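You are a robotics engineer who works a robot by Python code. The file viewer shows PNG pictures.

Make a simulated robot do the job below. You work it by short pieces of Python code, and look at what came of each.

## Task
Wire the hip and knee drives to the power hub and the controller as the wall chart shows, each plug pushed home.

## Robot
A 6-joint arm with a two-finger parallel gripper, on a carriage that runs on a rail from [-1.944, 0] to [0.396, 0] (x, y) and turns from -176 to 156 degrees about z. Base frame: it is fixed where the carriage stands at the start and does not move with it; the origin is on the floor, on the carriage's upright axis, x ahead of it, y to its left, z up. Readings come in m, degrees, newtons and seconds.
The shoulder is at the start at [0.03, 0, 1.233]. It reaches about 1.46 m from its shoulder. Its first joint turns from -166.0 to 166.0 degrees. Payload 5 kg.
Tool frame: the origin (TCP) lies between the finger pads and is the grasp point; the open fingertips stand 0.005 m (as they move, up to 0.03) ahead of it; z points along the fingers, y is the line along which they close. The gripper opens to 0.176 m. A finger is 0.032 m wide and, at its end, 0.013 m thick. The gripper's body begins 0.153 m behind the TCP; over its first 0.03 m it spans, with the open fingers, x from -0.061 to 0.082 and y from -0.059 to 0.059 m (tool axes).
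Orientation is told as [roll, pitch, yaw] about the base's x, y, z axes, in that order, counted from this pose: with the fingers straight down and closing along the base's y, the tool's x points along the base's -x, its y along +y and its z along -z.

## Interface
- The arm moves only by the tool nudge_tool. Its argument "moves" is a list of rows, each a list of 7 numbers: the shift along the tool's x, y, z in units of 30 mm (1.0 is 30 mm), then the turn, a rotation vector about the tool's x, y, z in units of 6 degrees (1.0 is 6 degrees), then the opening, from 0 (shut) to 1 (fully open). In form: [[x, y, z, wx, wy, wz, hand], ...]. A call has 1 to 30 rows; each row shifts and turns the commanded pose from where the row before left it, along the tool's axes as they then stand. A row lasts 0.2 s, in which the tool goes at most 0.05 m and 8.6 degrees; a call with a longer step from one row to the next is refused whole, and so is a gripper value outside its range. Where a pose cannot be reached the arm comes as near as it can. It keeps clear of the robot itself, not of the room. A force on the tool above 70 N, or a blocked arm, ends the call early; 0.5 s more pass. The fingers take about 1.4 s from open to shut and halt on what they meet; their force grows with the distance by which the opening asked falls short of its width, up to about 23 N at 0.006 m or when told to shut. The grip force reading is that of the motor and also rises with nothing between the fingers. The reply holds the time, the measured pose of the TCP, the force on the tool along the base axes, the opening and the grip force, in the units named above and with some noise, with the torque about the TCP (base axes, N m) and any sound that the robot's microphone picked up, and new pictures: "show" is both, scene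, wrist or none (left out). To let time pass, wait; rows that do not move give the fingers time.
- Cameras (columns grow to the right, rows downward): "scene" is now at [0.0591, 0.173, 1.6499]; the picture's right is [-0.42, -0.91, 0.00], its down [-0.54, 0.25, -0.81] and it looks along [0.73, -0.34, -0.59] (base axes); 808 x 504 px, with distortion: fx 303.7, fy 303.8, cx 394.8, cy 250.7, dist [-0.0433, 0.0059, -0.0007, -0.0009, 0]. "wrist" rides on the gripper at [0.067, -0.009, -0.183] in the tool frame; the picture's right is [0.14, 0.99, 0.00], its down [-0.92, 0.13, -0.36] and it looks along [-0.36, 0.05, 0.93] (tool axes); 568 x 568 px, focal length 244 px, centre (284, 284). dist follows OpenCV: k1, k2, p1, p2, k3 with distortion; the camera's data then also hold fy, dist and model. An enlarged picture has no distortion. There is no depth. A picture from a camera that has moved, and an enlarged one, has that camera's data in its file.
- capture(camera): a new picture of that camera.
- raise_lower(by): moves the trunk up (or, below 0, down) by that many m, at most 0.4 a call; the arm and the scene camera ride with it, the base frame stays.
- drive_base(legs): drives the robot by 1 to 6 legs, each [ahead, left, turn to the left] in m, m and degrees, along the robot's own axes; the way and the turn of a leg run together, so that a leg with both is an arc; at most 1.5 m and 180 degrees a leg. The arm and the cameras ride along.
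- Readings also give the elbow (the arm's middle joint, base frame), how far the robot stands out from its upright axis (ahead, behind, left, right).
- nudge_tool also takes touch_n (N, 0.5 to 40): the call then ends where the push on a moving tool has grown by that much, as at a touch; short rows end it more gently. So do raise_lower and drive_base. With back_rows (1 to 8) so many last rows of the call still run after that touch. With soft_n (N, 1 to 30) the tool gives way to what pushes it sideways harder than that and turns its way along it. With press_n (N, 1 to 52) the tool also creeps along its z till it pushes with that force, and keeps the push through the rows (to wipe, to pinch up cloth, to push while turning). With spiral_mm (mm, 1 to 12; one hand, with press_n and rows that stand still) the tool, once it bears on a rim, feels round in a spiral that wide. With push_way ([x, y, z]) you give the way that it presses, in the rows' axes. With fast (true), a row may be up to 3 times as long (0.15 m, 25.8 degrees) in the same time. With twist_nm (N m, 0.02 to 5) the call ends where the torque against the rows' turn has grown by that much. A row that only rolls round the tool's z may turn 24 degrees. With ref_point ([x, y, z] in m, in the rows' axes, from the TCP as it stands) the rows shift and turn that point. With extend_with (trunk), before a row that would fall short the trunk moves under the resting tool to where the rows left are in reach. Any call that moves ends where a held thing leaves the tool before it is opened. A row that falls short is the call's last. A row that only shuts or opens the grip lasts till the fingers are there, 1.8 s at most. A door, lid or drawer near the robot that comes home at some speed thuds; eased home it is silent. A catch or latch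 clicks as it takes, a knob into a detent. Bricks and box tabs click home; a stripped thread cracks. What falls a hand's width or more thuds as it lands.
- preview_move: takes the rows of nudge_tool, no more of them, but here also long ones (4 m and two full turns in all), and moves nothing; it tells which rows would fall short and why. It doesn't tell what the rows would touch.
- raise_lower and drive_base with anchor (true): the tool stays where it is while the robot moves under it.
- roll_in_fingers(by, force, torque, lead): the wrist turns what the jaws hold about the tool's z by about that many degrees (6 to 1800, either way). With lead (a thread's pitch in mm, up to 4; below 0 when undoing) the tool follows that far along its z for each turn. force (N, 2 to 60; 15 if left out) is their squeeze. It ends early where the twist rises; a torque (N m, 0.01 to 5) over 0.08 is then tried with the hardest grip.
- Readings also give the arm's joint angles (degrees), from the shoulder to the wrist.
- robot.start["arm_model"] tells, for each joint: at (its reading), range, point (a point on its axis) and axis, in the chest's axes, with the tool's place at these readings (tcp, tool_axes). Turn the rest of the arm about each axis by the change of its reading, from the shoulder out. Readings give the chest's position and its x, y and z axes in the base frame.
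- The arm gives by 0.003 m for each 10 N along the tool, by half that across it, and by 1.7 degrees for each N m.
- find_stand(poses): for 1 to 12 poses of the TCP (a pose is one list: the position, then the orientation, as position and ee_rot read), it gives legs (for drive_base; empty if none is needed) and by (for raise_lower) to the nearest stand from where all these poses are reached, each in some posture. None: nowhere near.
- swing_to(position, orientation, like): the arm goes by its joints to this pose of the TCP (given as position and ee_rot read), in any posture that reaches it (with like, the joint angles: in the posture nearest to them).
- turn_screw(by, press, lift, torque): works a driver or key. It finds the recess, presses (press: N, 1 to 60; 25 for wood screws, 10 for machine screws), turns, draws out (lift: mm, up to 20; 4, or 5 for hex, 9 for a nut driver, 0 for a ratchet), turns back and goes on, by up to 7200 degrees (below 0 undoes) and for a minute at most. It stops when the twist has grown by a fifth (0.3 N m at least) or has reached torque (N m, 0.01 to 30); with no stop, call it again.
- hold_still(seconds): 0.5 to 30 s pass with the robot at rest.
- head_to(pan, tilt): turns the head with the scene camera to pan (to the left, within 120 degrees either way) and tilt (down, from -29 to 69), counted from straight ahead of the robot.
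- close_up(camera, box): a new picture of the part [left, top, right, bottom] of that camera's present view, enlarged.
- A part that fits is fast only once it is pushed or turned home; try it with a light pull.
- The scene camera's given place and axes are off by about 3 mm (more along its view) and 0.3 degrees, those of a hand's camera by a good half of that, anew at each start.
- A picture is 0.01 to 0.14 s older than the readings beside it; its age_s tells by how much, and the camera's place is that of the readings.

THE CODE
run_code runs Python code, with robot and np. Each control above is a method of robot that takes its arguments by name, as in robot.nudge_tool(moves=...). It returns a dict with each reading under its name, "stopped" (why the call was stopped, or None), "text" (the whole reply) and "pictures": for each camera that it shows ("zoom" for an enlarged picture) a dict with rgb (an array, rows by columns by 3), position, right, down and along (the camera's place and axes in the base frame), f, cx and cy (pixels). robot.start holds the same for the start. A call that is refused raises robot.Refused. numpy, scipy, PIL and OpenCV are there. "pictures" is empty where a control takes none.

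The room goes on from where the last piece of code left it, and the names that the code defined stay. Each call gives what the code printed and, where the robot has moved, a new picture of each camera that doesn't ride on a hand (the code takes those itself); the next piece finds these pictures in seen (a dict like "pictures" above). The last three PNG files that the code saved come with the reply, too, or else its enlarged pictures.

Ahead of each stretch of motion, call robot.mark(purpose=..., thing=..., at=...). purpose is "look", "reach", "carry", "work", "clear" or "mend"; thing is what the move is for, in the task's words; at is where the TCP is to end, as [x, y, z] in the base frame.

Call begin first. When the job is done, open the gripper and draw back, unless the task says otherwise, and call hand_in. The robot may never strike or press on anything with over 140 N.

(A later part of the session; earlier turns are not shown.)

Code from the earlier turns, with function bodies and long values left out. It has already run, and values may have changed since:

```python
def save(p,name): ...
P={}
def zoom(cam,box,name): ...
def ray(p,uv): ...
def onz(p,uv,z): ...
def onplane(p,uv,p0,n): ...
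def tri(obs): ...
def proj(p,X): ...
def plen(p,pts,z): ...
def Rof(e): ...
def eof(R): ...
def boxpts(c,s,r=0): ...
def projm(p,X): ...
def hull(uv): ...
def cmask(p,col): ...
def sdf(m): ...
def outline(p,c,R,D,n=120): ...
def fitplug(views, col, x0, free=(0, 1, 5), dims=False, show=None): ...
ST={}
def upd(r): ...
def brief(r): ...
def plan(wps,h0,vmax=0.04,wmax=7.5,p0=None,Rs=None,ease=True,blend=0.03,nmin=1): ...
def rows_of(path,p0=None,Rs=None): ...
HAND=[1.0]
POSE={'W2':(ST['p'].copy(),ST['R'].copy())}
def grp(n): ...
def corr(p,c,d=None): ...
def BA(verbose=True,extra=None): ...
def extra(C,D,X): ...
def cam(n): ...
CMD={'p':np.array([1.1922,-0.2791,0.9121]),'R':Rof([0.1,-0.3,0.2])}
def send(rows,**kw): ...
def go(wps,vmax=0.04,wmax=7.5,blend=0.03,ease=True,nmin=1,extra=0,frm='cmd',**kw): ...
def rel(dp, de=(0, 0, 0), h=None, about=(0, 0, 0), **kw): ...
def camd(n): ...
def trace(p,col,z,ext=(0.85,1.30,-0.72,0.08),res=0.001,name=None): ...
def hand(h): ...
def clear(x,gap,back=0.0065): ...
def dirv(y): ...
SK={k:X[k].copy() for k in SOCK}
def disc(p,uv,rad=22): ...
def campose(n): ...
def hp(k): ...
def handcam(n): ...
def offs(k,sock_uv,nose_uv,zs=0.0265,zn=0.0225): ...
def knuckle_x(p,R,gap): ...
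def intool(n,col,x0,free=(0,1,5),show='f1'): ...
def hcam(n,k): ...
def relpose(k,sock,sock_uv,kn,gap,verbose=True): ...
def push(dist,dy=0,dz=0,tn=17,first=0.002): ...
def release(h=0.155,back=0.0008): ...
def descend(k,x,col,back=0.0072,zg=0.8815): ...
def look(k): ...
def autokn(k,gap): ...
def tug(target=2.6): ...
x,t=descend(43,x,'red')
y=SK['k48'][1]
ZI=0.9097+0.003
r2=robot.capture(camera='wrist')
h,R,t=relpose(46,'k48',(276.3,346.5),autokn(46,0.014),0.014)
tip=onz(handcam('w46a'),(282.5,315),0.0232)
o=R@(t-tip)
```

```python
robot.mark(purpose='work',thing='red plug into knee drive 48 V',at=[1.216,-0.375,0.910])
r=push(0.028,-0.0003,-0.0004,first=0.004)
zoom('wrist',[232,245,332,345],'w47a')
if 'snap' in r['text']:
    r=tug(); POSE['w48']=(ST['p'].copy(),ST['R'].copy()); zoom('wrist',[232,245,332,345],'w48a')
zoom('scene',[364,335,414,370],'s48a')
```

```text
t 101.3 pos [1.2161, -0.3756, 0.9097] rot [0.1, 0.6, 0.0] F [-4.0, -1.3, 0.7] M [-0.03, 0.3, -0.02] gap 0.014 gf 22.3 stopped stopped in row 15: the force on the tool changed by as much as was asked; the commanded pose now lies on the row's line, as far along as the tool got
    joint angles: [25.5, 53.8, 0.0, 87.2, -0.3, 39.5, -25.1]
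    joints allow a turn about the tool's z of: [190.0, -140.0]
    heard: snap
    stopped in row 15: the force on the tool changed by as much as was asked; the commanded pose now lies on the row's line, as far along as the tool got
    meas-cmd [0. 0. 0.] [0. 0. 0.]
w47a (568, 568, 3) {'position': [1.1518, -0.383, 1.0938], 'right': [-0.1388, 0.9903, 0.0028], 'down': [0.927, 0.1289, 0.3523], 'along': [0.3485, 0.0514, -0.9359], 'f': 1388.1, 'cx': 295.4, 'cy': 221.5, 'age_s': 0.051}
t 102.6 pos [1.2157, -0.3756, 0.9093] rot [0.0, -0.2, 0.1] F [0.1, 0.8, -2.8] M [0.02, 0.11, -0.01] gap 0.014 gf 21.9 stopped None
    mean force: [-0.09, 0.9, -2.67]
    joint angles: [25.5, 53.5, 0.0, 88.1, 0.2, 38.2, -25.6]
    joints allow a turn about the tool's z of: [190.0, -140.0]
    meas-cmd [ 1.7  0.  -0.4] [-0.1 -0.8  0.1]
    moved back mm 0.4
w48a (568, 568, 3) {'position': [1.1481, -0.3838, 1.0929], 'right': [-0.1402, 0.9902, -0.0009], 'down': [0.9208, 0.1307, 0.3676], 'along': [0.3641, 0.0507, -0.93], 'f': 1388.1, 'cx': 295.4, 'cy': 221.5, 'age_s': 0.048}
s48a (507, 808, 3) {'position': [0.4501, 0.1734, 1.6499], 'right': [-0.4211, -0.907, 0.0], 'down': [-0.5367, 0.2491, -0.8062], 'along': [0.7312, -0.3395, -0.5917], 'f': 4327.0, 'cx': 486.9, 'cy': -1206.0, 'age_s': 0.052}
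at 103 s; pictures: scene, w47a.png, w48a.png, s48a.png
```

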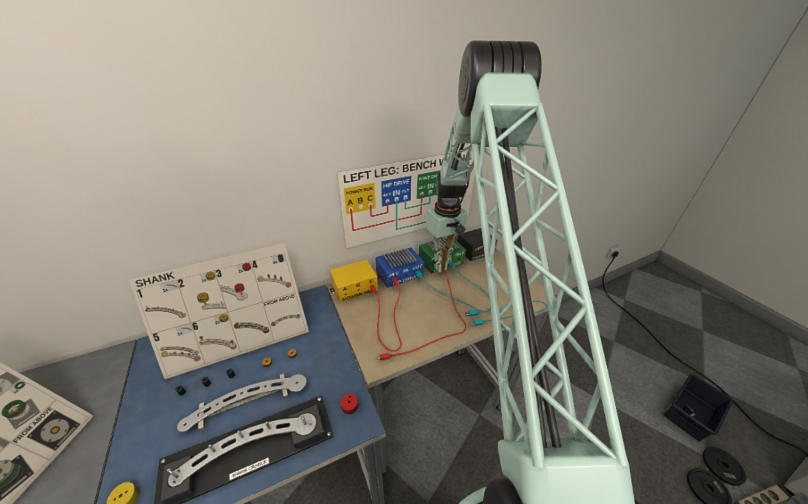

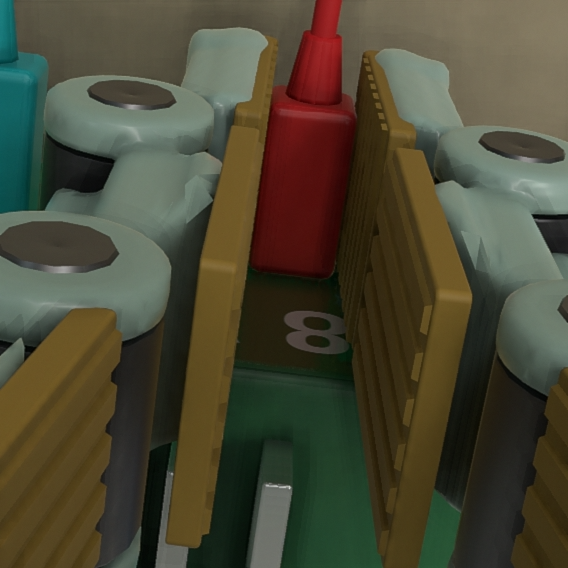

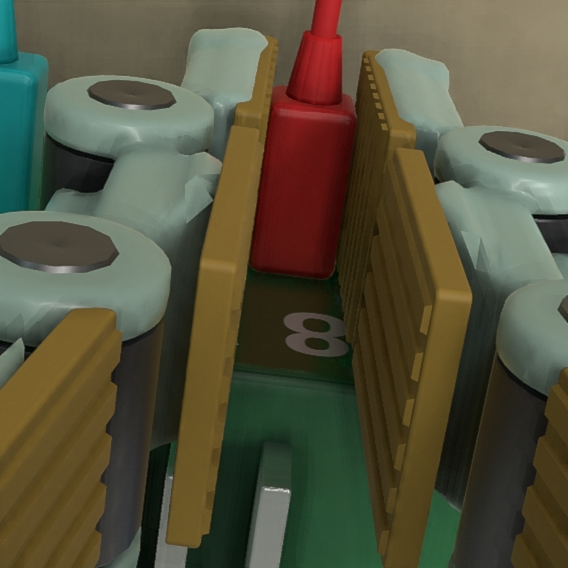

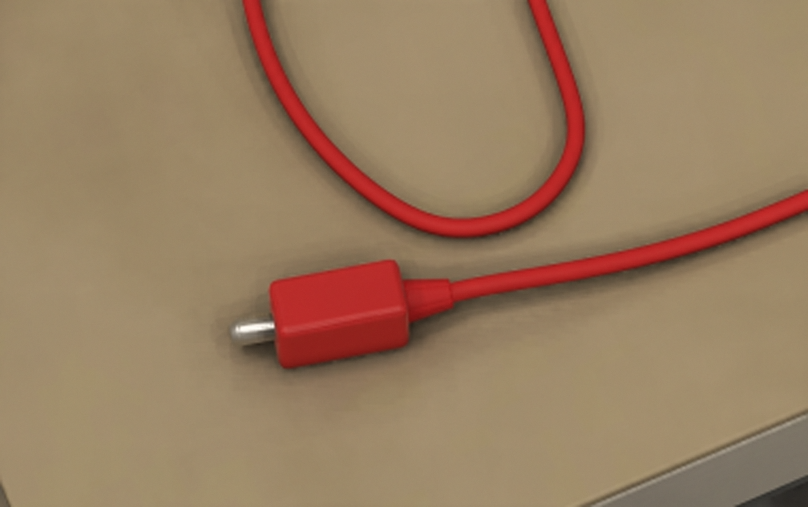

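```python
r=rel([-0.0011,0,0],vmax=0.0011,ease=False,extra=3)
zoom('wrist',[232,245,332,345],'w49a')
c=onz(cam('s48a'),(340,313),0.8572); xr,dd,e=fitplug([cam('s48a')],'red',[*c,0,0,76],free=(0,1,5),show='f2'); print(xr,e)
for uv in[(470,238),(420,228),(380,205),(340,170)]:
    q=onz(cam('s48a'),uv,0.8525)[:2]-xr[:2]; print('loop along, across',round(q@dirv(xr[5]),4),round(q@dirv(xr[5]+90),4))
assert r['force'][0]>1.0
robot.mark(purpose='clear',thing='red plug in knee drive 48 V',at=[1.205,-0.375,0.938])
r=release(back=0.001)
Rg=Rof([0,0,xr[5]]); G=np.r_[xr[:2]-0.0072*dirv(xr[5]),0.8812]
robot.mark(purpose='reach',thing='second red power lead, second plug',at=G.tolist())
wps=[([1.207,-0.375,0.938],[0,0,0],0.155),([1.16,-0.33,0.962],[0,0,10],0.15),(G+[0.015,-0.02,0.065],[0,0,xr[5]-4],0.137),(G+[0,0,0.024],Rg,0.137)]
print(robot.preview_move(moves=rows_of(plan(wps,HAND[0],0.035,8,p0=CMD['p'],Rs=CMD['R'],blend=0.015),CMD['p'],CMD['R']))['text'])
r=go(wps,vmax=0.035,wmax=8,blend=0.015)
POSE['w50']=(ST['p'].copy(),ST['R'].copy())
zoom('wrist',[214,200,354,340],'w50a')
x,t=intool('w50a','red',xr)
```

```text
t 103.7 pos [1.2157, -0.3757, 0.9092] rot [0.0, -0.5, 0.1] F [3.3, 2.1, -3.3] M [0.03, 0.05, 0.01] gap 0.014 gf 22.5 stopped None
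    mean force: [3.26, 2.31, -3.6]
    joint angles: [25.6, 53.5, 0.0, 88.2, 0.3, 38.0, -25.9]
    joints allow a turn about the tool's z of: [190.0, -140.0]
    meas-cmd [ 2.8 -0.1 -0.5] [-0.1 -1.1  0.1]
w49a (568, 568, 3) {'position': [1.1475, -0.3839, 1.0916], 'right': [-0.1427, 0.9898, 0.0], 'down': [0.9199, 0.1326, 0.3691], 'along': [0.3654, 0.0527, -0.9294], 'f': 1388.1, 'cx': 295.4, 'cy': 221.5, 'age_s': 0.045}
[ 0.9585 -0.0212  0.8572  0.      0.     77.2757] 0.088
loop along, across -0.0313 -0.0156
loop along, across -0.0213 -0.0203
loop along, across -0.014 -0.0278
loop along, across -0.0072 -0.0384
t 104.6 pos [1.2161, -0.3753, 0.9107] rot [0.0, -0.5, 0.1] F [0.2, 0.3, 0.0] M [-0.03, -0.01, 0.01] gap 0.0274 gf 0.1 stopped None
    joint angles: [25.6, 53.4, 0.0, 88.1, 0.3, 38.1, -25.9]
    joints allow a turn about the tool's z of: [190.0, -140.0]
    meas-cmd [2.2 0.3 1. ] [-0.1 -1.1  0.1]
every row is in reach
t 108.8 pos [0.9582, -0.0294, 0.9023] rot [-0.7, -0.2, 77.2] F [0.6, -0.2, -0.4] M [0.01, -0.03, -0.05] gap 0.0253 gf 0.1 stopped None
    joint angles: [3.3, 40.1, 0.0, 135.5, 1.5, 3.6, -81.8]
    joints allow a turn about the tool's z of: [260.0, -100.0]
    meas-cmd [ 1.3 -1.2 -2.9] [-0.7  -0.2  -0.08]
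w50a (568, 568, 3) {'position': [0.9518, -0.096, 1.085], 'right': [-0.9962, 0.0852, -0.0124], 'down': [0.0749, 0.9283, 0.364], 'along': [0.0425, 0.3617, -0.9313], 'f': 991.5, 'cx': 284.0, 'cy': 340.8, 'age_s': 0.051}
plug [ 0.9589 -0.0222  0.8572  0.      0.     78.0892] fit 0.148 in tool [-0.0069  0.0031  0.0455] yaw diff 0.9
at 109 s; pictures: scene, f2.png, w50a.png, f1.png
```

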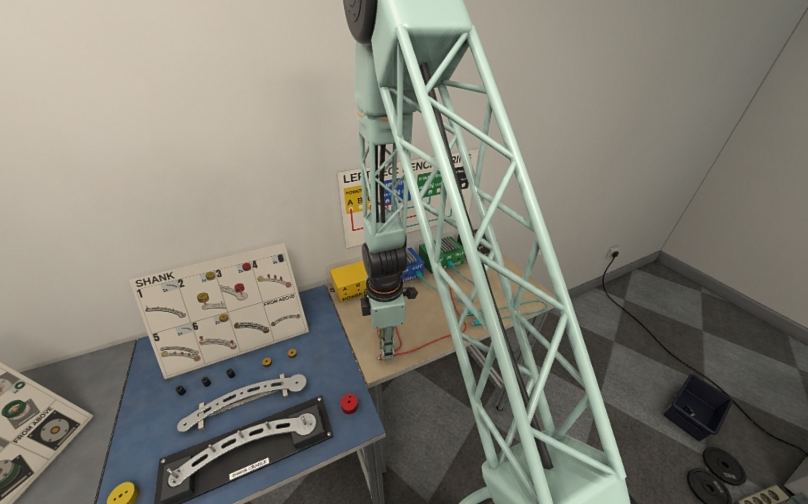

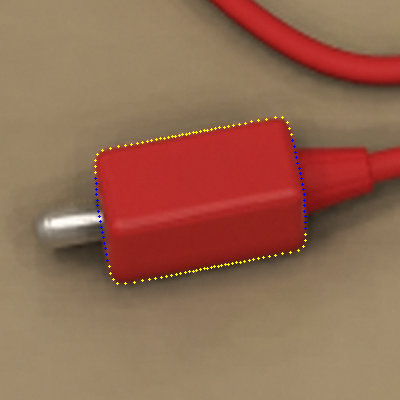

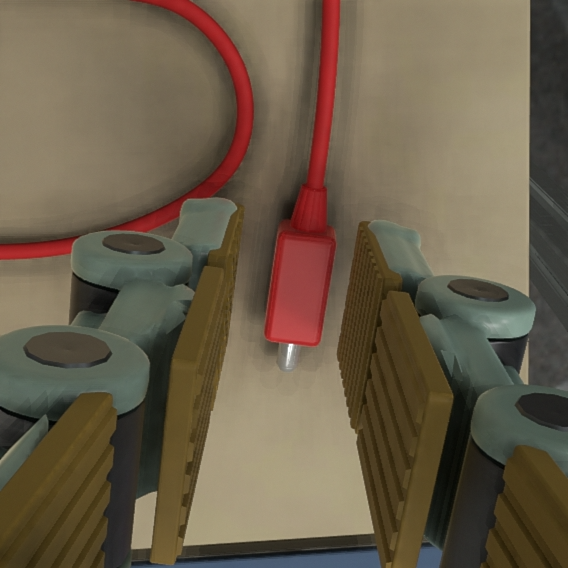

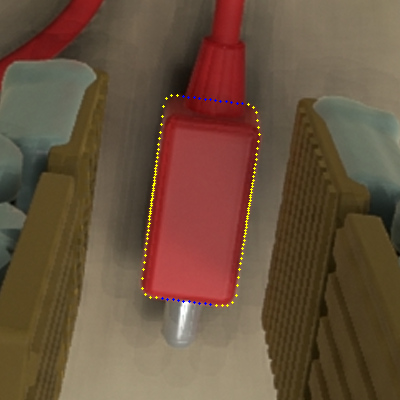

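```python
x,t=descend(50,x,'red',zg=0.8822)
```

```text
t 110.1 pos [0.9562, -0.0284, 0.8814] rot [-0.5, -0.2, 78.2] F [0.2, -0.6, 1.2] M [0.02, 0.04, 0.0] gap 0.0253 gf 0.1 stopped None
    joint angles: [3.2, 42.2, 0.0, 135.7, 2.6, 1.4, -83.8]
    joints allow a turn about the tool's z of: [360.0, -170.0]
    meas-cmd [ 1.7 -0.6 -3.5] [-0.5  -0.2   0.03]
w51a (568, 568, 3) {'position': [0.9501, -0.0947, 1.0644], 'right': [-0.9977, 0.0679, -0.0099], 'down': [0.0597, 0.9301, 0.3625], 'along': [0.0338, 0.3611, -0.932], 'f': 1156.7, 'cx': 284.0, 'cy': 331.3, 'age_s': 0.048}
plug [ 0.9576 -0.022   0.8572  0.      0.     77.3917] fit 0.047 in tool [-0.0065  0.0005  0.0248] yaw diff -0.8
t 110.8 pos [0.9559, -0.0275, 0.883] rot [-0.5, -0.2, 78.2] F [0.0, 0.0, 0.9] M [0.01, -0.01, -0.01] gap 0.014 gf 23.3 stopped None
    mean force: [-0.05, -0.13, 0.14]
    joint angles: [3.2, 42.2, 0.0, 135.8, 2.7, 1.4, -83.9]
    joints allow a turn about the tool's z of: [360.0, -170.0]
    meas-cmd [ 1.4  0.3 -1.9] [-0.5  -0.2   0.03]
w52a (568, 568, 3) {'position': [0.9497, -0.0939, 1.0653], 'right': [-0.9977, 0.0674, -0.0103], 'down': [0.059, 0.9291, 0.365], 'along': [0.0342, 0.3635, -0.931], 'f': 1388.1, 'cx': 295.4, 'cy': 221.5, 'age_s': 0.03}
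s52a (507, 808, 3) {'position': [0.45, 0.1734, 1.6499], 'right': [-0.4212, -0.907, 0.0], 'down': [-0.5366, 0.2492, -0.8062], 'along': [0.7312, -0.3395, -0.5916], 'f': 3783.7, 'cx': 556.2, 'cy': -1009.9, 'age_s': 0.034}
grasp 52 [ 0.956  -0.0273  0.8831] [-0.5351 -0.2052 78.2086]
at 111 s; pictures: scene, f1.png, w52a.png, s52a.png
```

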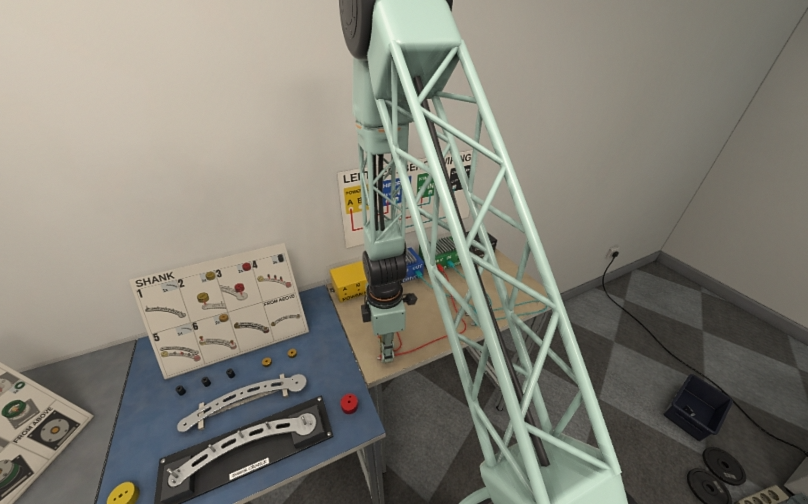

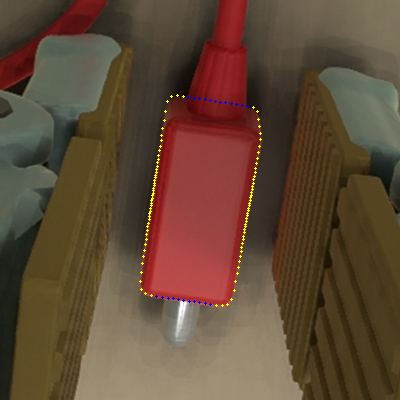

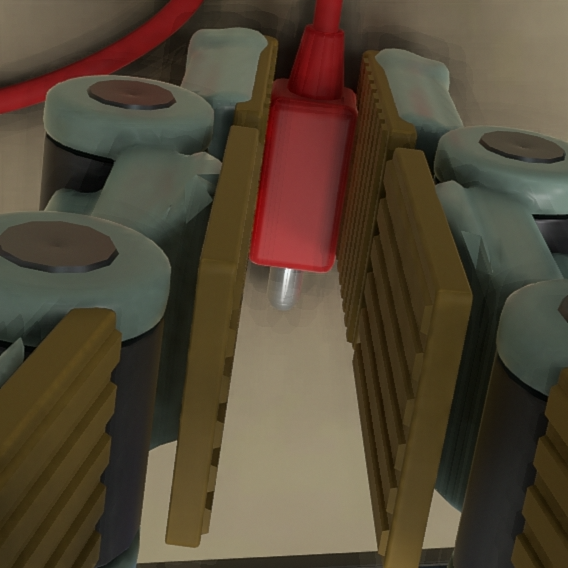

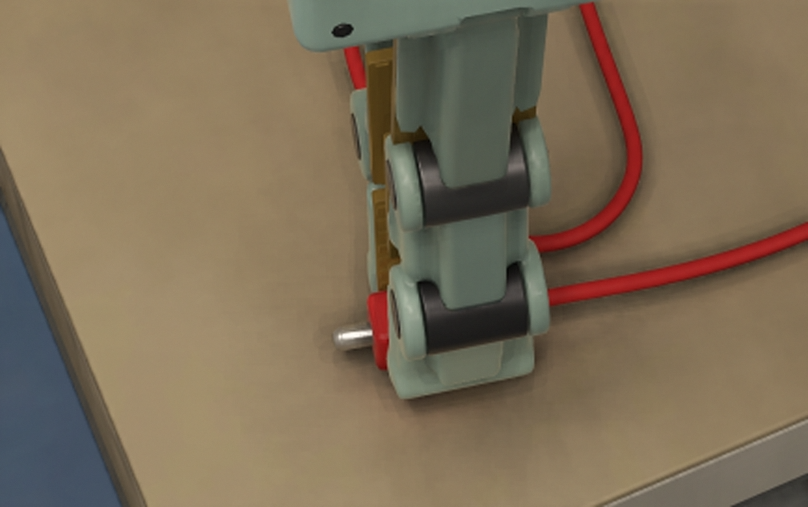

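```python
S0=robot.start['pictures']['scene']
print(tri([(S0,(289,262)),(P['S1'],(311,332))]),tri([(S0,(271,193)),(P['S1'],(286,244))]))
bx=min(tri([(S0,(289,262)),(P['S1'],(311,332))])[0][1],tri([(S0,(271,193)),(P['S1'],(286,244))])[0][1]); assert bx>0.10
p,R=hp(52); Xp,e=tri([(hcam('w52a',52),(283.5,303)),(cam('s52a'),(339,339))]); print(Xp,e,R.T@(Xp-p))
y=0.0100; ZI=0.9112+0.002
robot.mark(purpose='carry',thing='second red power lead, plug for power hub A',at=[1.200,y,0.9112])
r=go([([0.960,-0.028,0.93],[0,0,78],None),([1.01,-0.03,1.005],[0,0,68],None),([1.115,-0.012,1.02],[0,0,30],None),([1.168,0.007,0.965],[0,0.3,2],None),([1.184,y,ZI+0.002],[0.2,0.4,0],None),([1.199,y,ZI],[0.2,0.4,0],None)],vmax=0.022,wmax=7.5,blend=0.012)
look(53)
r2=robot.capture(camera='wrist'); P['W53']=r2['pictures']['wrist']; save(P['W53'],'W53.png')
```

```text
(array([1.1143, 0.1539, 0.8856]), [0.0001, 0.0001]) (array([1.2693, 0.1539, 1.124 ]), [0.0026, 0.0026])
[0.9615 0.0005 0.8589] [0.0003, 0.0003] [-0.0283  0.0005  0.0243]
t 115.5 pos [1.2006, 0.0116, 0.9122] rot [0.2, -0.2, 0.3] F [1.1, 0.4, -0.3] M [0.04, -0.01, 0.04] gap 0.014 gf 21.8 stopped None
    joint angles: [-0.5, 47.8, 0.0, 103.3, 0.4, 28.7, -0.1]
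    joints allow a turn about the tool's z of: [170.0, -170.0]
    meas-cmd [ 1.6  1.6 -1. ] [ 0.  -0.6  0.3]
w53a (568, 568, 3) {'position': [1.134, 0.0008, 1.0941], 'right': [-0.1442, 0.9896, 0.0034], 'down': [0.9209, 0.133, 0.3666], 'along': [0.3623, 0.0559, -0.9304], 'f': 1388.1, 'cx': 295.4, 'cy': 221.5, 'age_s': 0.036}
s53a (507, 808, 3) {'position': [0.4502, 0.1733, 1.6499], 'right': [-0.4212, -0.907, 0.0], 'down': [-0.5367, 0.2493, -0.8061], 'along': [0.7311, -0.3395, -0.5918], 'f': 3817.4, 'cx': 1027.1, 'cy': -341.2, 'age_s': 0.04}
hand [1.2006 0.0113 0.9121] [ 0.21 -0.2   0.34]
at 115 s; pictures: scene, w53a.png, s53a.png, W53.png
```

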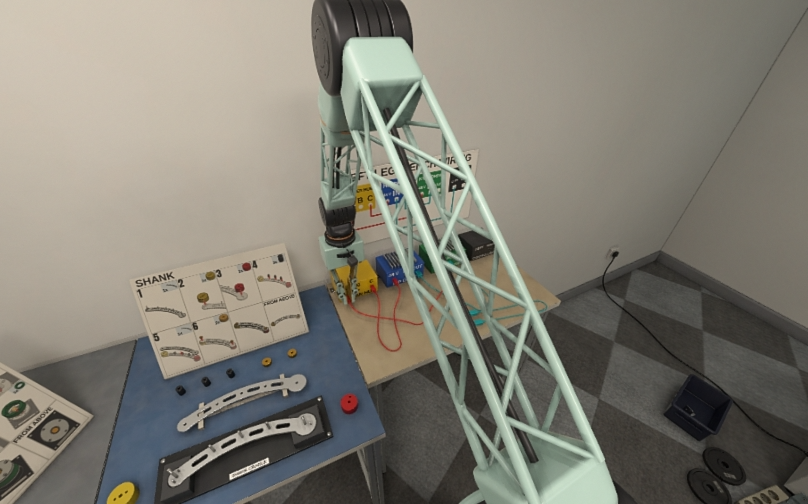

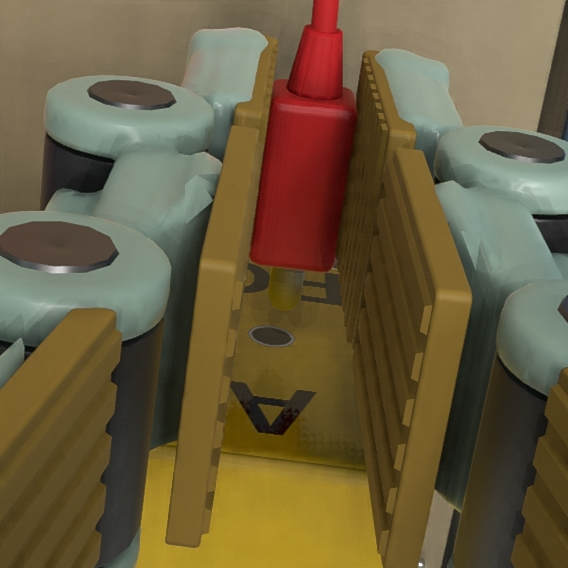

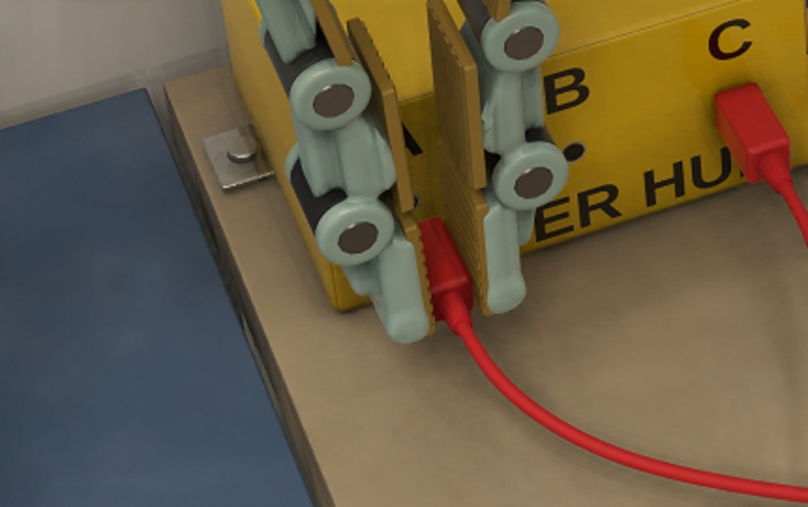

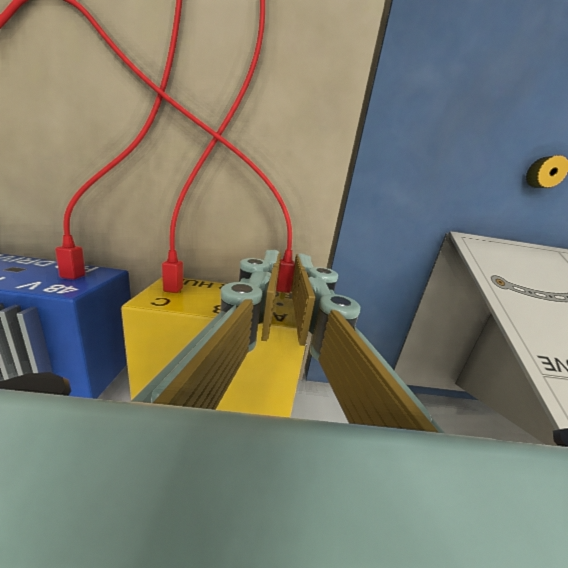

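```python
SK['A']=np.array([1.2368,0.0100,0.8858])
h,R,t=relpose(53,'A',(271.5,336.5),autokn(53,0.014),0.014)
tip=onz(handcam('w53a'),(283.5,308),0.0251); o=R@(t-tip); print(tip,o*1e3)
assert np.abs(o[1:]).max()<0.003
r=rel([o[0]-0.003,o[1],o[2]],(0,0,-0.2),about=tip,vmax=0.002)
look(54)
```

```text
53 hand [1.2008 0.0105 0.9126] d [ 0.2 -0.8  0.4] socket in tool [-0.0359 -0.0008  0.0269] res [-0.8 -0.6  1.   0.3] rot [ 0.21 -0.2   0.34]
[-0.0298  0.0006  0.0251] [ 6.1484 -1.3542 -1.76  ]
t 116.5 pos [1.2028, 0.0101, 0.9122] rot [0.1, -0.5, 0.1] F [-0.2, 0.0, 0.3] M [-0.01, 0.02, -0.01] gap 0.014 gf 22.4 stopped None
    joint angles: [-0.4, 47.8, 0.0, 103.3, 0.2, 28.4, 0.3]
    joints allow a turn about the tool's z of: [170.0, -170.0]
    meas-cmd [0.7 1.4 0.8] [-0.1 -0.9  0.3]
w54a (568, 568, 3) {'position': [1.1345, 0.0011, 1.0942], 'right': [-0.1407, 0.9901, 0.0001], 'down': [0.9194, 0.1305, 0.3711], 'along': [0.3674, 0.0523, -0.9286], 'f': 1388.1, 'cx': 295.4, 'cy': 221.5, 'age_s': 0.051}
s54a (507, 808, 3) {'position': [0.4499, 0.1734, 1.6499], 'right': [-0.4212, -0.907, 0.0], 'down': [-0.5365, 0.2492, -0.8062], 'along': [0.7313, -0.3396, -0.5916], 'f': 3817.4, 'cx': 1023.0, 'cy': -333.3, 'age_s': 0.021}
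hand [1.2024 0.0104 0.9123] [ 0.09 -0.5   0.13]
at 117 s; pictures: scene, w54a.png, s54a.png
```

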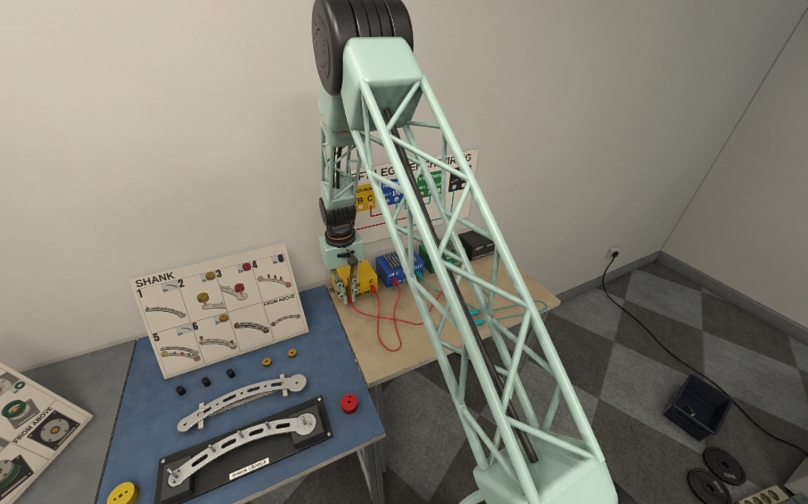

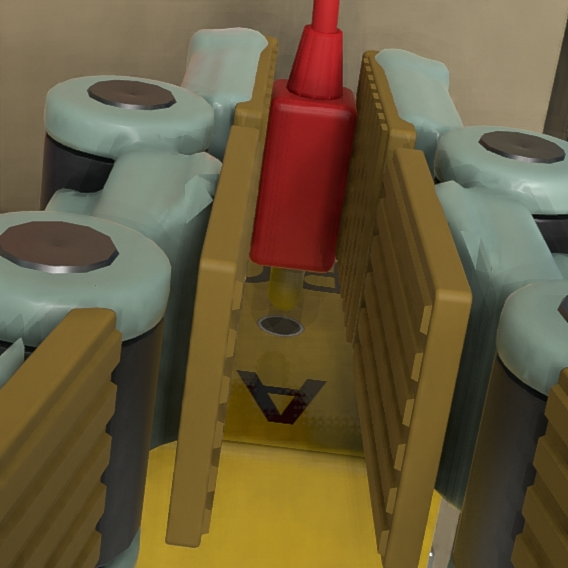

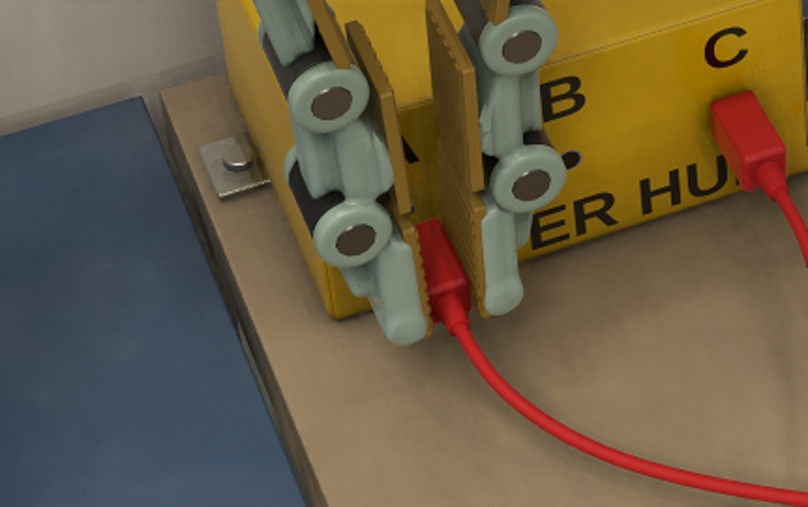

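```python
h,R,t=relpose(54,'A',(280.7,325.5),autokn(54,0.014),0.014); o=R@(t-tip); print(o*1e3)
if abs(o[2])>0.0008:
    r=rel([0.001,o[1],o[2]],(0,0.3,0),about=tip,vmax=0.002)
    look(55)
```

```text
54 hand [1.2027 0.0094 0.9127] d [ 0.3 -0.9  0.4] socket in tool [-0.0338  0.0005  0.0272] res [-0.6 -0.5  0.8  0.2] rot [ 0.09 -0.5   0.13]
[ 4.1066 -0.0801 -2.0547]
t 117.8 pos [1.2039, 0.0082, 0.91] rot [0.3, 0.1, -0.4] F [0.2, -0.8, -0.3] M [-0.01, -0.04, 0.04] gap 0.014 gf 22.8 stopped None
    joint angles: [-0.3, 48.3, 0.0, 102.5, 0.7, 29.2, 0.2]
    joints allow a turn about the tool's z of: [170.0, -170.0]
    meas-cmd [ 0.6 -0.5  0.5] [ 0.1 -0.6 -0.2]
w55a (568, 568, 3) {'position': [1.1381, -0.0014, 1.0921], 'right': [-0.1302, 0.9915, 0.0059], 'down': [0.9247, 0.1193, 0.3615], 'along': [0.3577, 0.0525, -0.9324], 'f': 1388.1, 'cx': 295.4, 'cy': 221.5, 'age_s': 0.031}
s55a (507, 808, 3) {'position': [0.4498, 0.1735, 1.6499], 'right': [-0.4212, -0.907, 0.0], 'down': [-0.5365, 0.2491, -0.8063], 'along': [0.7313, -0.3396, -0.5915], 'f': 3817.4, 'cx': 1016.9, 'cy': -334.4, 'age_s': 0.035}
hand [1.2038 0.0082 0.9098] [ 0.31  0.12 -0.42]
at 118 s; pictures: scene, w55a.png, s55a.png
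```

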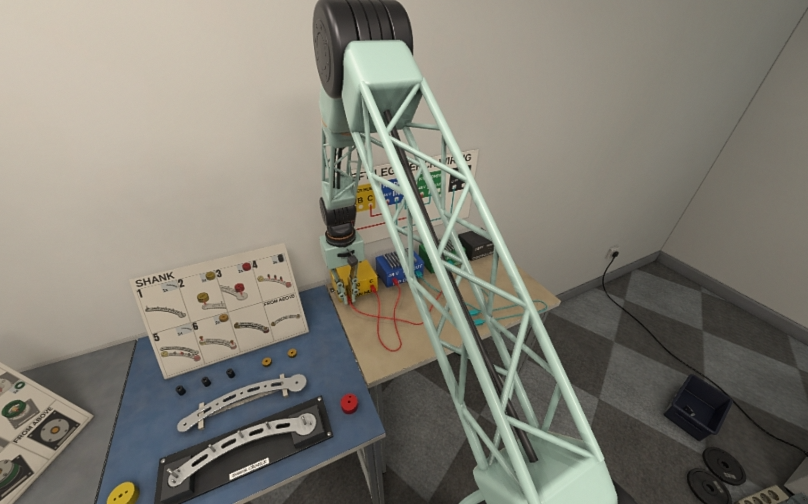

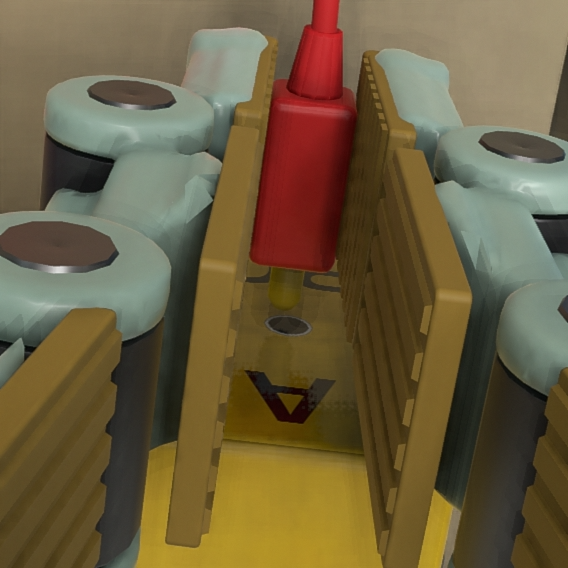

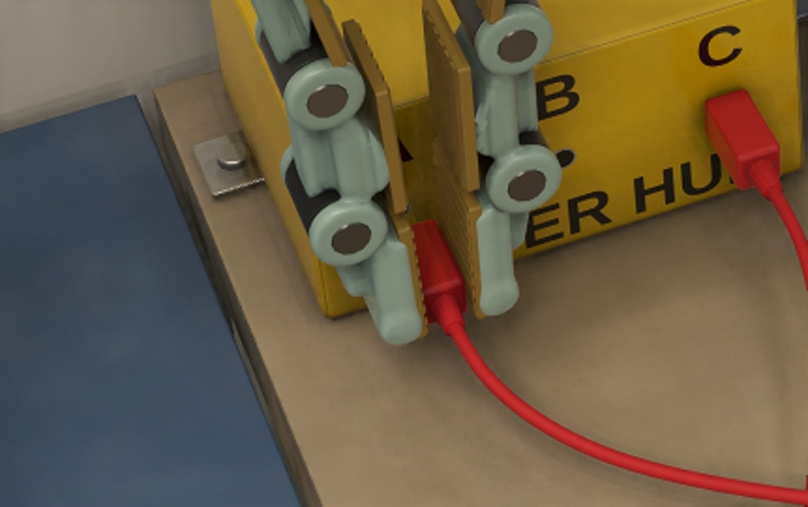

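```python
h,R,t=relpose(55,'A',(288.3,325.5),autokn(55,0.014),0.014); o=R@(t-tip); print(o*1e3)
assert np.abs(o[1:]).max()<0.0016
robot.mark(purpose='work',thing='red plug into power hub A',at=[1.217,0.0095,0.9105])
r=push(0.025,o[1],o[2]*0.7,first=0.0015)
zoom('wrist',[232,245,332,345],'w56a')
if 'snap' in r['text']:
    r=tug(3.0); POSE['w57']=(ST['p'].copy(),ST['R'].copy()); zoom('wrist',[232,245,332,345],'w57a')
zoom('scene',[440,280,560,350],'s57a')
```

```text
55 hand [1.2044 0.0085 0.9104] d [0.5 0.3 0.6] socket in tool [-0.0325  0.0016  0.0246] res [-0.4 -0.3  0.5  0.1] rot [ 0.31  0.12 -0.42]
[2.7283 1.0528 0.5295]
t 120.8 pos [1.2164, 0.0097, 0.9108] rot [0.3, 0.8, -0.1] F [-3.3, 1.7, 0.5] M [0.08, 0.09, 0.06] gap 0.014 gf 23.0 stopped stopped in row 13: the force on the tool changed by as much as was asked; the commanded pose now lies on the row's line, as far along as the tool got
    joint angles: [-0.4, 49.0, 0.0, 100.2, 0.4, 31.6, 0.4]
    joints allow a turn about the tool's z of: [170.0, -170.0]
    heard: snap
    stopped in row 13: the force on the tool changed by as much as was asked; the commanded pose now lies on the row's line, as far along as the tool got
    meas-cmd [0. 0. 0.] [0. 0. 0.]
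w56a (568, 568, 3) {'position': [1.1522, 0.0002, 1.0956], 'right': [-0.1336, 0.991, 0.0052], 'down': [0.9285, 0.1233, 0.3504], 'along': [0.3466, 0.0516, -0.9366], 'f': 1388.1, 'cx': 295.4, 'cy': 221.5, 'age_s': 0.031}
t 122.1 pos [1.2159, 0.0097, 0.9103] rot [0.2, -0.4, -0.2] F [1.8, -0.5, -0.2] M [-0.02, -0.09, -0.05] gap 0.014 gf 22.5 stopped None
    mean force: [1.87, -0.94, -0.48]
    joint angles: [-0.4, 48.7, 0.0, 101.2, 0.4, 29.8, 0.4]
    joints allow a turn about the tool's z of: [170.0, -170.0]
    meas-cmd [ 1.5  0.  -0.5] [-0.1 -1.2 -0.1]
    moved back mm 0.5
w57a (568, 568, 3) {'position': [1.1487, 0.0005, 1.0919], 'right': [-0.1351, 0.9908, 0.0027], 'down': [0.921, 0.1246, 0.3689], 'along': [0.3652, 0.0523, -0.9295], 'f': 1388.1, 'cx': 295.4, 'cy': 221.5, 'age_s': 0.038}
s57a (507, 808, 3) {'position': [0.4501, 0.1733, 1.6499], 'right': [-0.4213, -0.9069, 0.0], 'down': [-0.5366, 0.2493, -0.8062], 'along': [0.7312, -0.3396, -0.5917], 'f': 1992.6, 'cx': -297.4, 'cy': -175.2, 'age_s': 0.043}
at 122 s; pictures: scene, w56a.png, w57a.png, s57a.png
```

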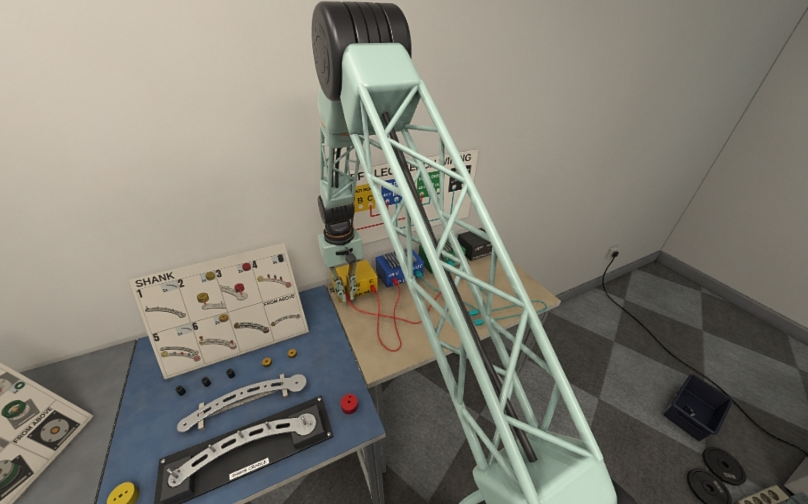

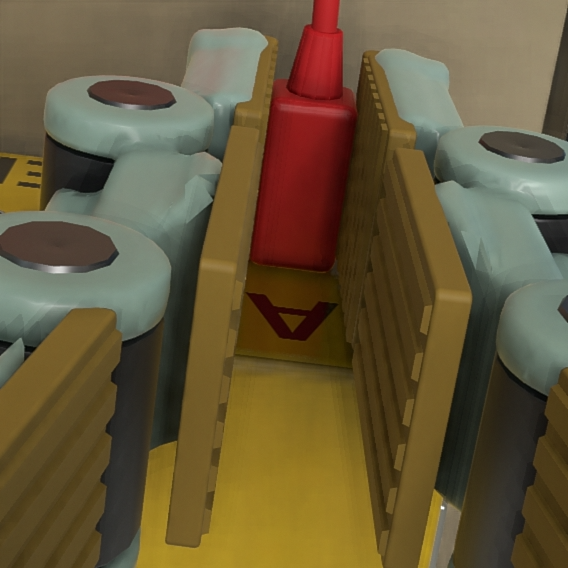

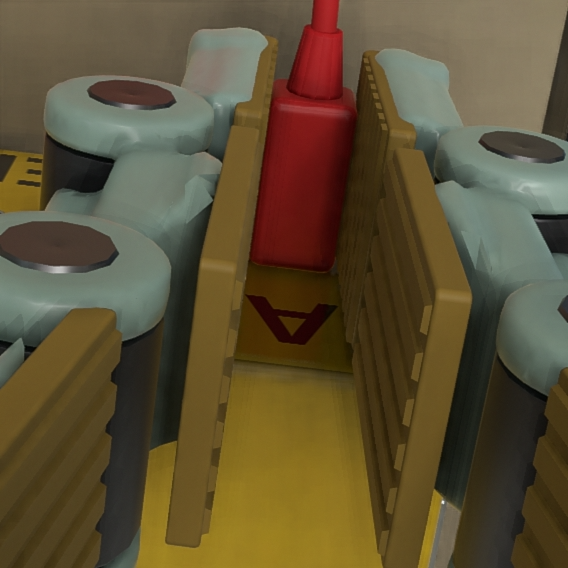

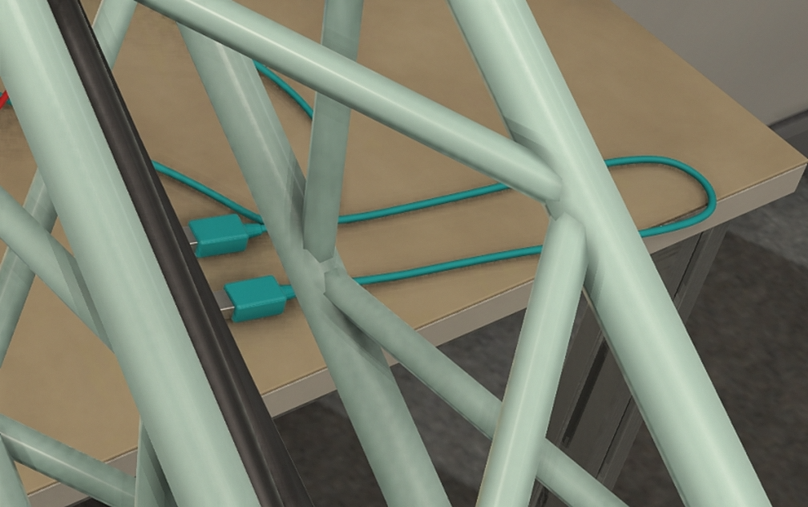

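```python
zoom('scene',[455,297,505,335],'s57b')
ZPt=0.8562
c=onz(cam('s57a'),(218,235),ZPt); xr,dd,e=fitplug([cam('s57b')],'teal',[*c,0,0,78],free=(0,1,5),show='f2'); print(c,xr,e)
assert np.linalg.norm(xr[:2]-[0.99,-0.369])<0.015 and abs(xr[5]-78)<12
robot.mark(purpose='clear',thing='red plug in power hub A',at=[1.205,0.01,0.938])
r=release(back=0.0006)
zoom('wrist',[232,245,332,345],'w58a')
Rg=Rof([0,0,xr[5]]); G=np.r_[xr[:2]-0.0078*dirv(xr[5]),0.8812]
robot.mark(purpose='reach',thing='second teal signal lead, first plug',at=G.tolist())
wps=[([1.207,0.01,0.939],[0,0,0],0.155),([1.16,-0.04,0.965],[0,0,10],0.155),(G+[0.012,0.02,0.07],[0,0,xr[5]-4],0.155),(G+[0,0,0.026],Rg,0.155)]
r=go(wps,vmax=0.035,wmax=8,blend=0.015)
POSE['w59']=(ST['p'].copy(),ST['R'].copy())
zoom('wrist',[194,170,374,350],'w59a')
x,t=intool('w59a','teal',xr)
```

```text
s57b (507, 808, 3) {'position': [0.4501, 0.1733, 1.6499], 'right': [-0.4213, -0.9069, 0.0], 'down': [-0.5366, 0.2493, -0.8062], 'along': [0.7312, -0.3396, -0.5917], 'f': 3976.4, 'cx': -721.3, 'cy': -608.7, 'age_s': 0.043}
[ 0.9897 -0.3688  0.8562] [ 0.9896 -0.3682  0.8562  0.      0.     75.9698] 0.143
t 122.8 pos [1.2159, 0.01, 0.9104] rot [0.2, -0.2, -0.2] F [-0.1, 0.3, 0.1] M [0.0, -0.03, -0.01] gap 0.0273 gf 0.2 stopped None
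    joint angles: [-0.4, 48.7, 0.0, 101.0, 0.4, 30.1, 0.4]
    joints allow a turn about the tool's z of: [170.0, -170.0]
    meas-cmd [ 0.9  0.3 -0.4] [-0.1 -1.  -0.1]
w58a (568, 568, 3) {'position': [1.1499, 0.0009, 1.0941], 'right': [-0.1362, 0.9907, 0.0022], 'down': [0.9221, 0.126, 0.3661], 'along': [0.3623, 0.0518, -0.9306], 'f': 1388.1, 'cx': 295.4, 'cy': 221.5, 'age_s': 0.037}
t 126.8 pos [0.9887, -0.3756, 0.9049] rot [-1.1, -0.2, 75.9] F [-0.6, 0.2, -0.5] M [-0.03, -0.02, -0.02] gap 0.0273 gf 0.0 stopped None
    joint angles: [34.1, 44.0, 0.0, 117.6, 1.8, 17.6, -111.4]
    joints allow a turn about the tool's z of: [280.0, -60.0]
    meas-cmd [ 1.   0.2 -2.3] [-1.1  -0.2  -0.07]
w59a (568, 568, 3) {'position': [0.9778, -0.4428, 1.0869], 'right': [-0.994, 0.1084, -0.0164], 'down': [0.0951, 0.9269, 0.363], 'along': [0.0545, 0.3593, -0.9316], 'f': 771.2, 'cx': 284.0, 'cy': 359.7, 'age_s': 0.045}
plug [ 0.9895 -0.3684  0.8562  0.      0.     76.3447] fit 0.08 in tool [-0.0084  0.0015  0.0484] yaw diff 0.5
at 127 s; pictures: scene, w58a.png, w59a.png, f1.png
```

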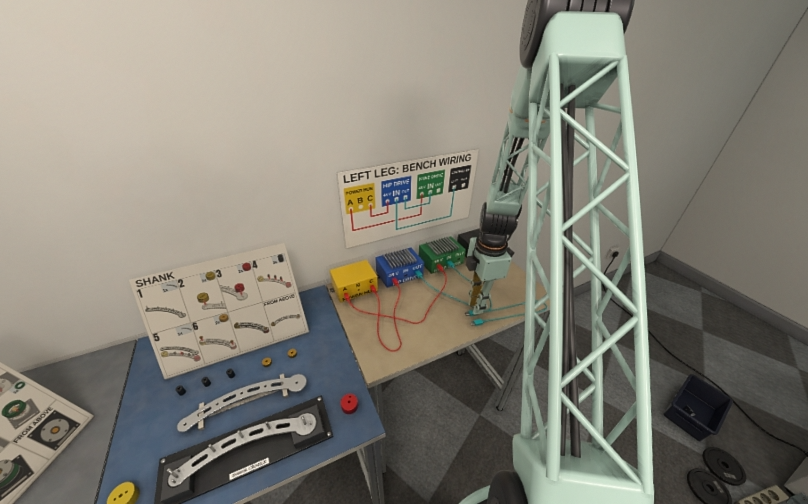

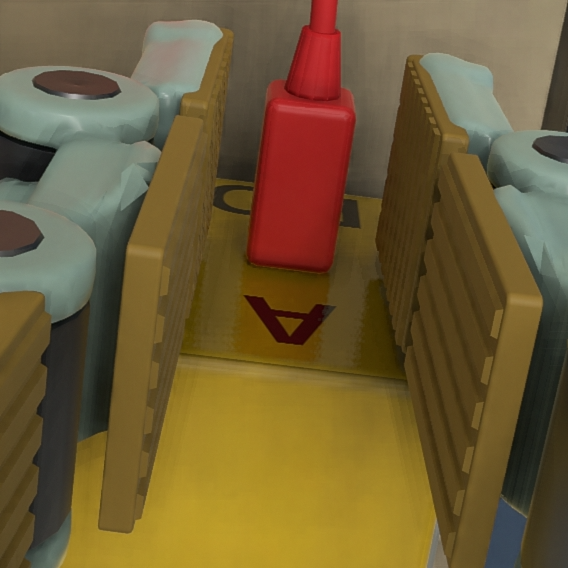

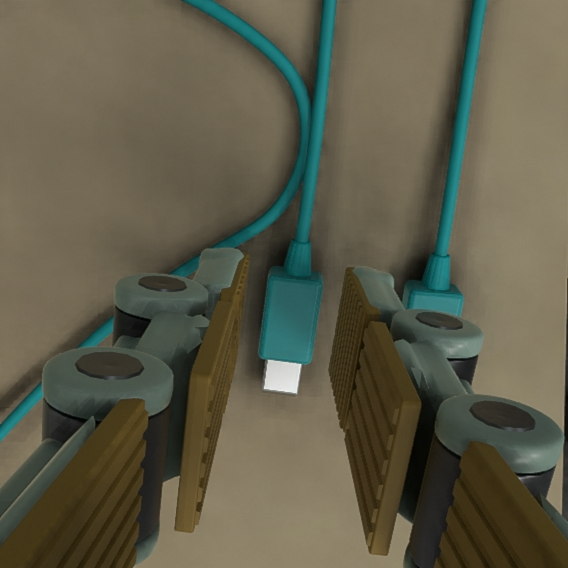

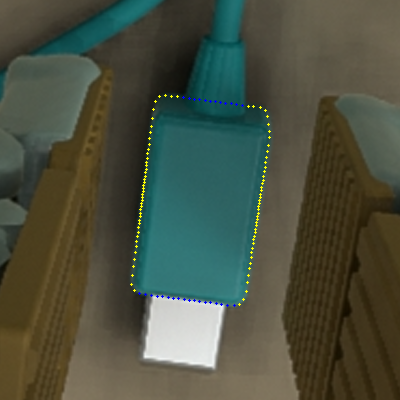

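```python
def sync(k):
    # keep my note of the commanded pose in line with what is measured (rows are relative, nothing moves)
    CMD['p'],CMD['R']=hp(k)
def descend(k,x,col,back=0.0075,zg=0.8822):
    pc,Rc=campose('w%da'%k); sync(k)
    g=x[:2]-back*dirv(x[5]); d=np.r_[g-pc[:2],zg-CMD['p'][2]]
    r=go([(CMD['p']+d,[0,0,x[5]],None)],vmax=0.008)
    k+=1; POSE['w%d'%k]=(ST['p'].copy(),ST['R'].copy()); zoom('wrist',[224,214,344,334],'w%da'%k)
    x,t=intool('w%da'%k,col,x)
    if r['stopped'] is None and abs(t[1])<0.0035 and -0.0105<t[0]<-0.0055 and abs(r['force'][2])<3:
        r=hand(0.0); k+=1; POSE['w%d'%k]=(ST['p'].copy(),ST['R'].copy()); zoom('wrist',[232,245,332,345],'w%da'%k)
        u=proj(P['S1'],x[:3]); zoom('scene',[u[0]-25,u[1]-25,u[0]+25,u[1]+15],'s%da'%k); print('grasp',k,hp(k)[0],eof(hp(k)[1]))
    return x,t
x,t=descend(59,x,'teal',zg=0.8826)
```

```text
t 128.3 pos [0.9858, -0.3746, 0.8821] rot [-0.2, 0.2, 76.3] F [0.6, -1.0, 2.9] M [-0.08, -0.08, 0.01] gap 0.0273 gf 0.1 stopped None
    joint angles: [33.6, 45.9, 0.0, 117.4, -0.7, 16.3, -109.0]
    joints allow a turn about the tool's z of: [280.0, -60.0]
    meas-cmd [-2.2  0.5 -0.5] [-0.2   0.2  -0.04]
w60a (568, 568, 3) {'position': [0.98, -0.4404, 1.065], 'right': [-0.9951, 0.0987, -0.0053], 'down': [0.0902, 0.9295, 0.3579], 'along': [0.0403, 0.3556, -0.9338], 'f': 1156.7, 'cx': 284.0, 'cy': 331.3, 'age_s': 0.025}
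plug [ 0.9893 -0.369   0.8562  0.      0.     76.2776] fit 0.046 in tool [-0.0065 -0.0001  0.0261] yaw diff -0.1
t 129.1 pos [0.9861, -0.3743, 0.8818] rot [0.3, 0.3, 76.4] F [0.7, -0.2, 0.2] M [-0.02, -0.09, 0.04] gap 0.017 gf 22.6 stopped None
    mean force: [1.04, -0.05, 2.12]
    joint angles: [33.5, 46.0, 0.0, 117.0, -1.0, 17.1, -108.8]
    joints allow a turn about the tool's z of: [280.0, -60.0]
    meas-cmd [-1.9  0.8 -0.8] [0.3  0.3  0.06]
w61a (568, 568, 3) {'position': [0.9822, -0.4403, 1.0655], 'right': [-0.9951, 0.099, 0.0055], 'down': [0.0944, 0.9285, 0.3592], 'along': [0.0304, 0.358, -0.9332], 'f': 1388.1, 'cx': 295.4, 'cy': 221.5, 'age_s': 0.023}
s61a (507, 808, 3) {'position': [0.4499, 0.1735, 1.6499], 'right': [-0.4211, -0.907, 0.0], 'down': [-0.5366, 0.2491, -0.8062], 'along': [0.7313, -0.3395, -0.5916], 'f': 3792.1, 'cx': -555.0, 'cy': -463.1, 'age_s': 0.027}
grasp 61 [ 0.987  -0.3745  0.8823] [ 0.2902  0.2831 76.3999]
at 129 s; pictures: scene, f1.png, w61a.png, s61a.png
```

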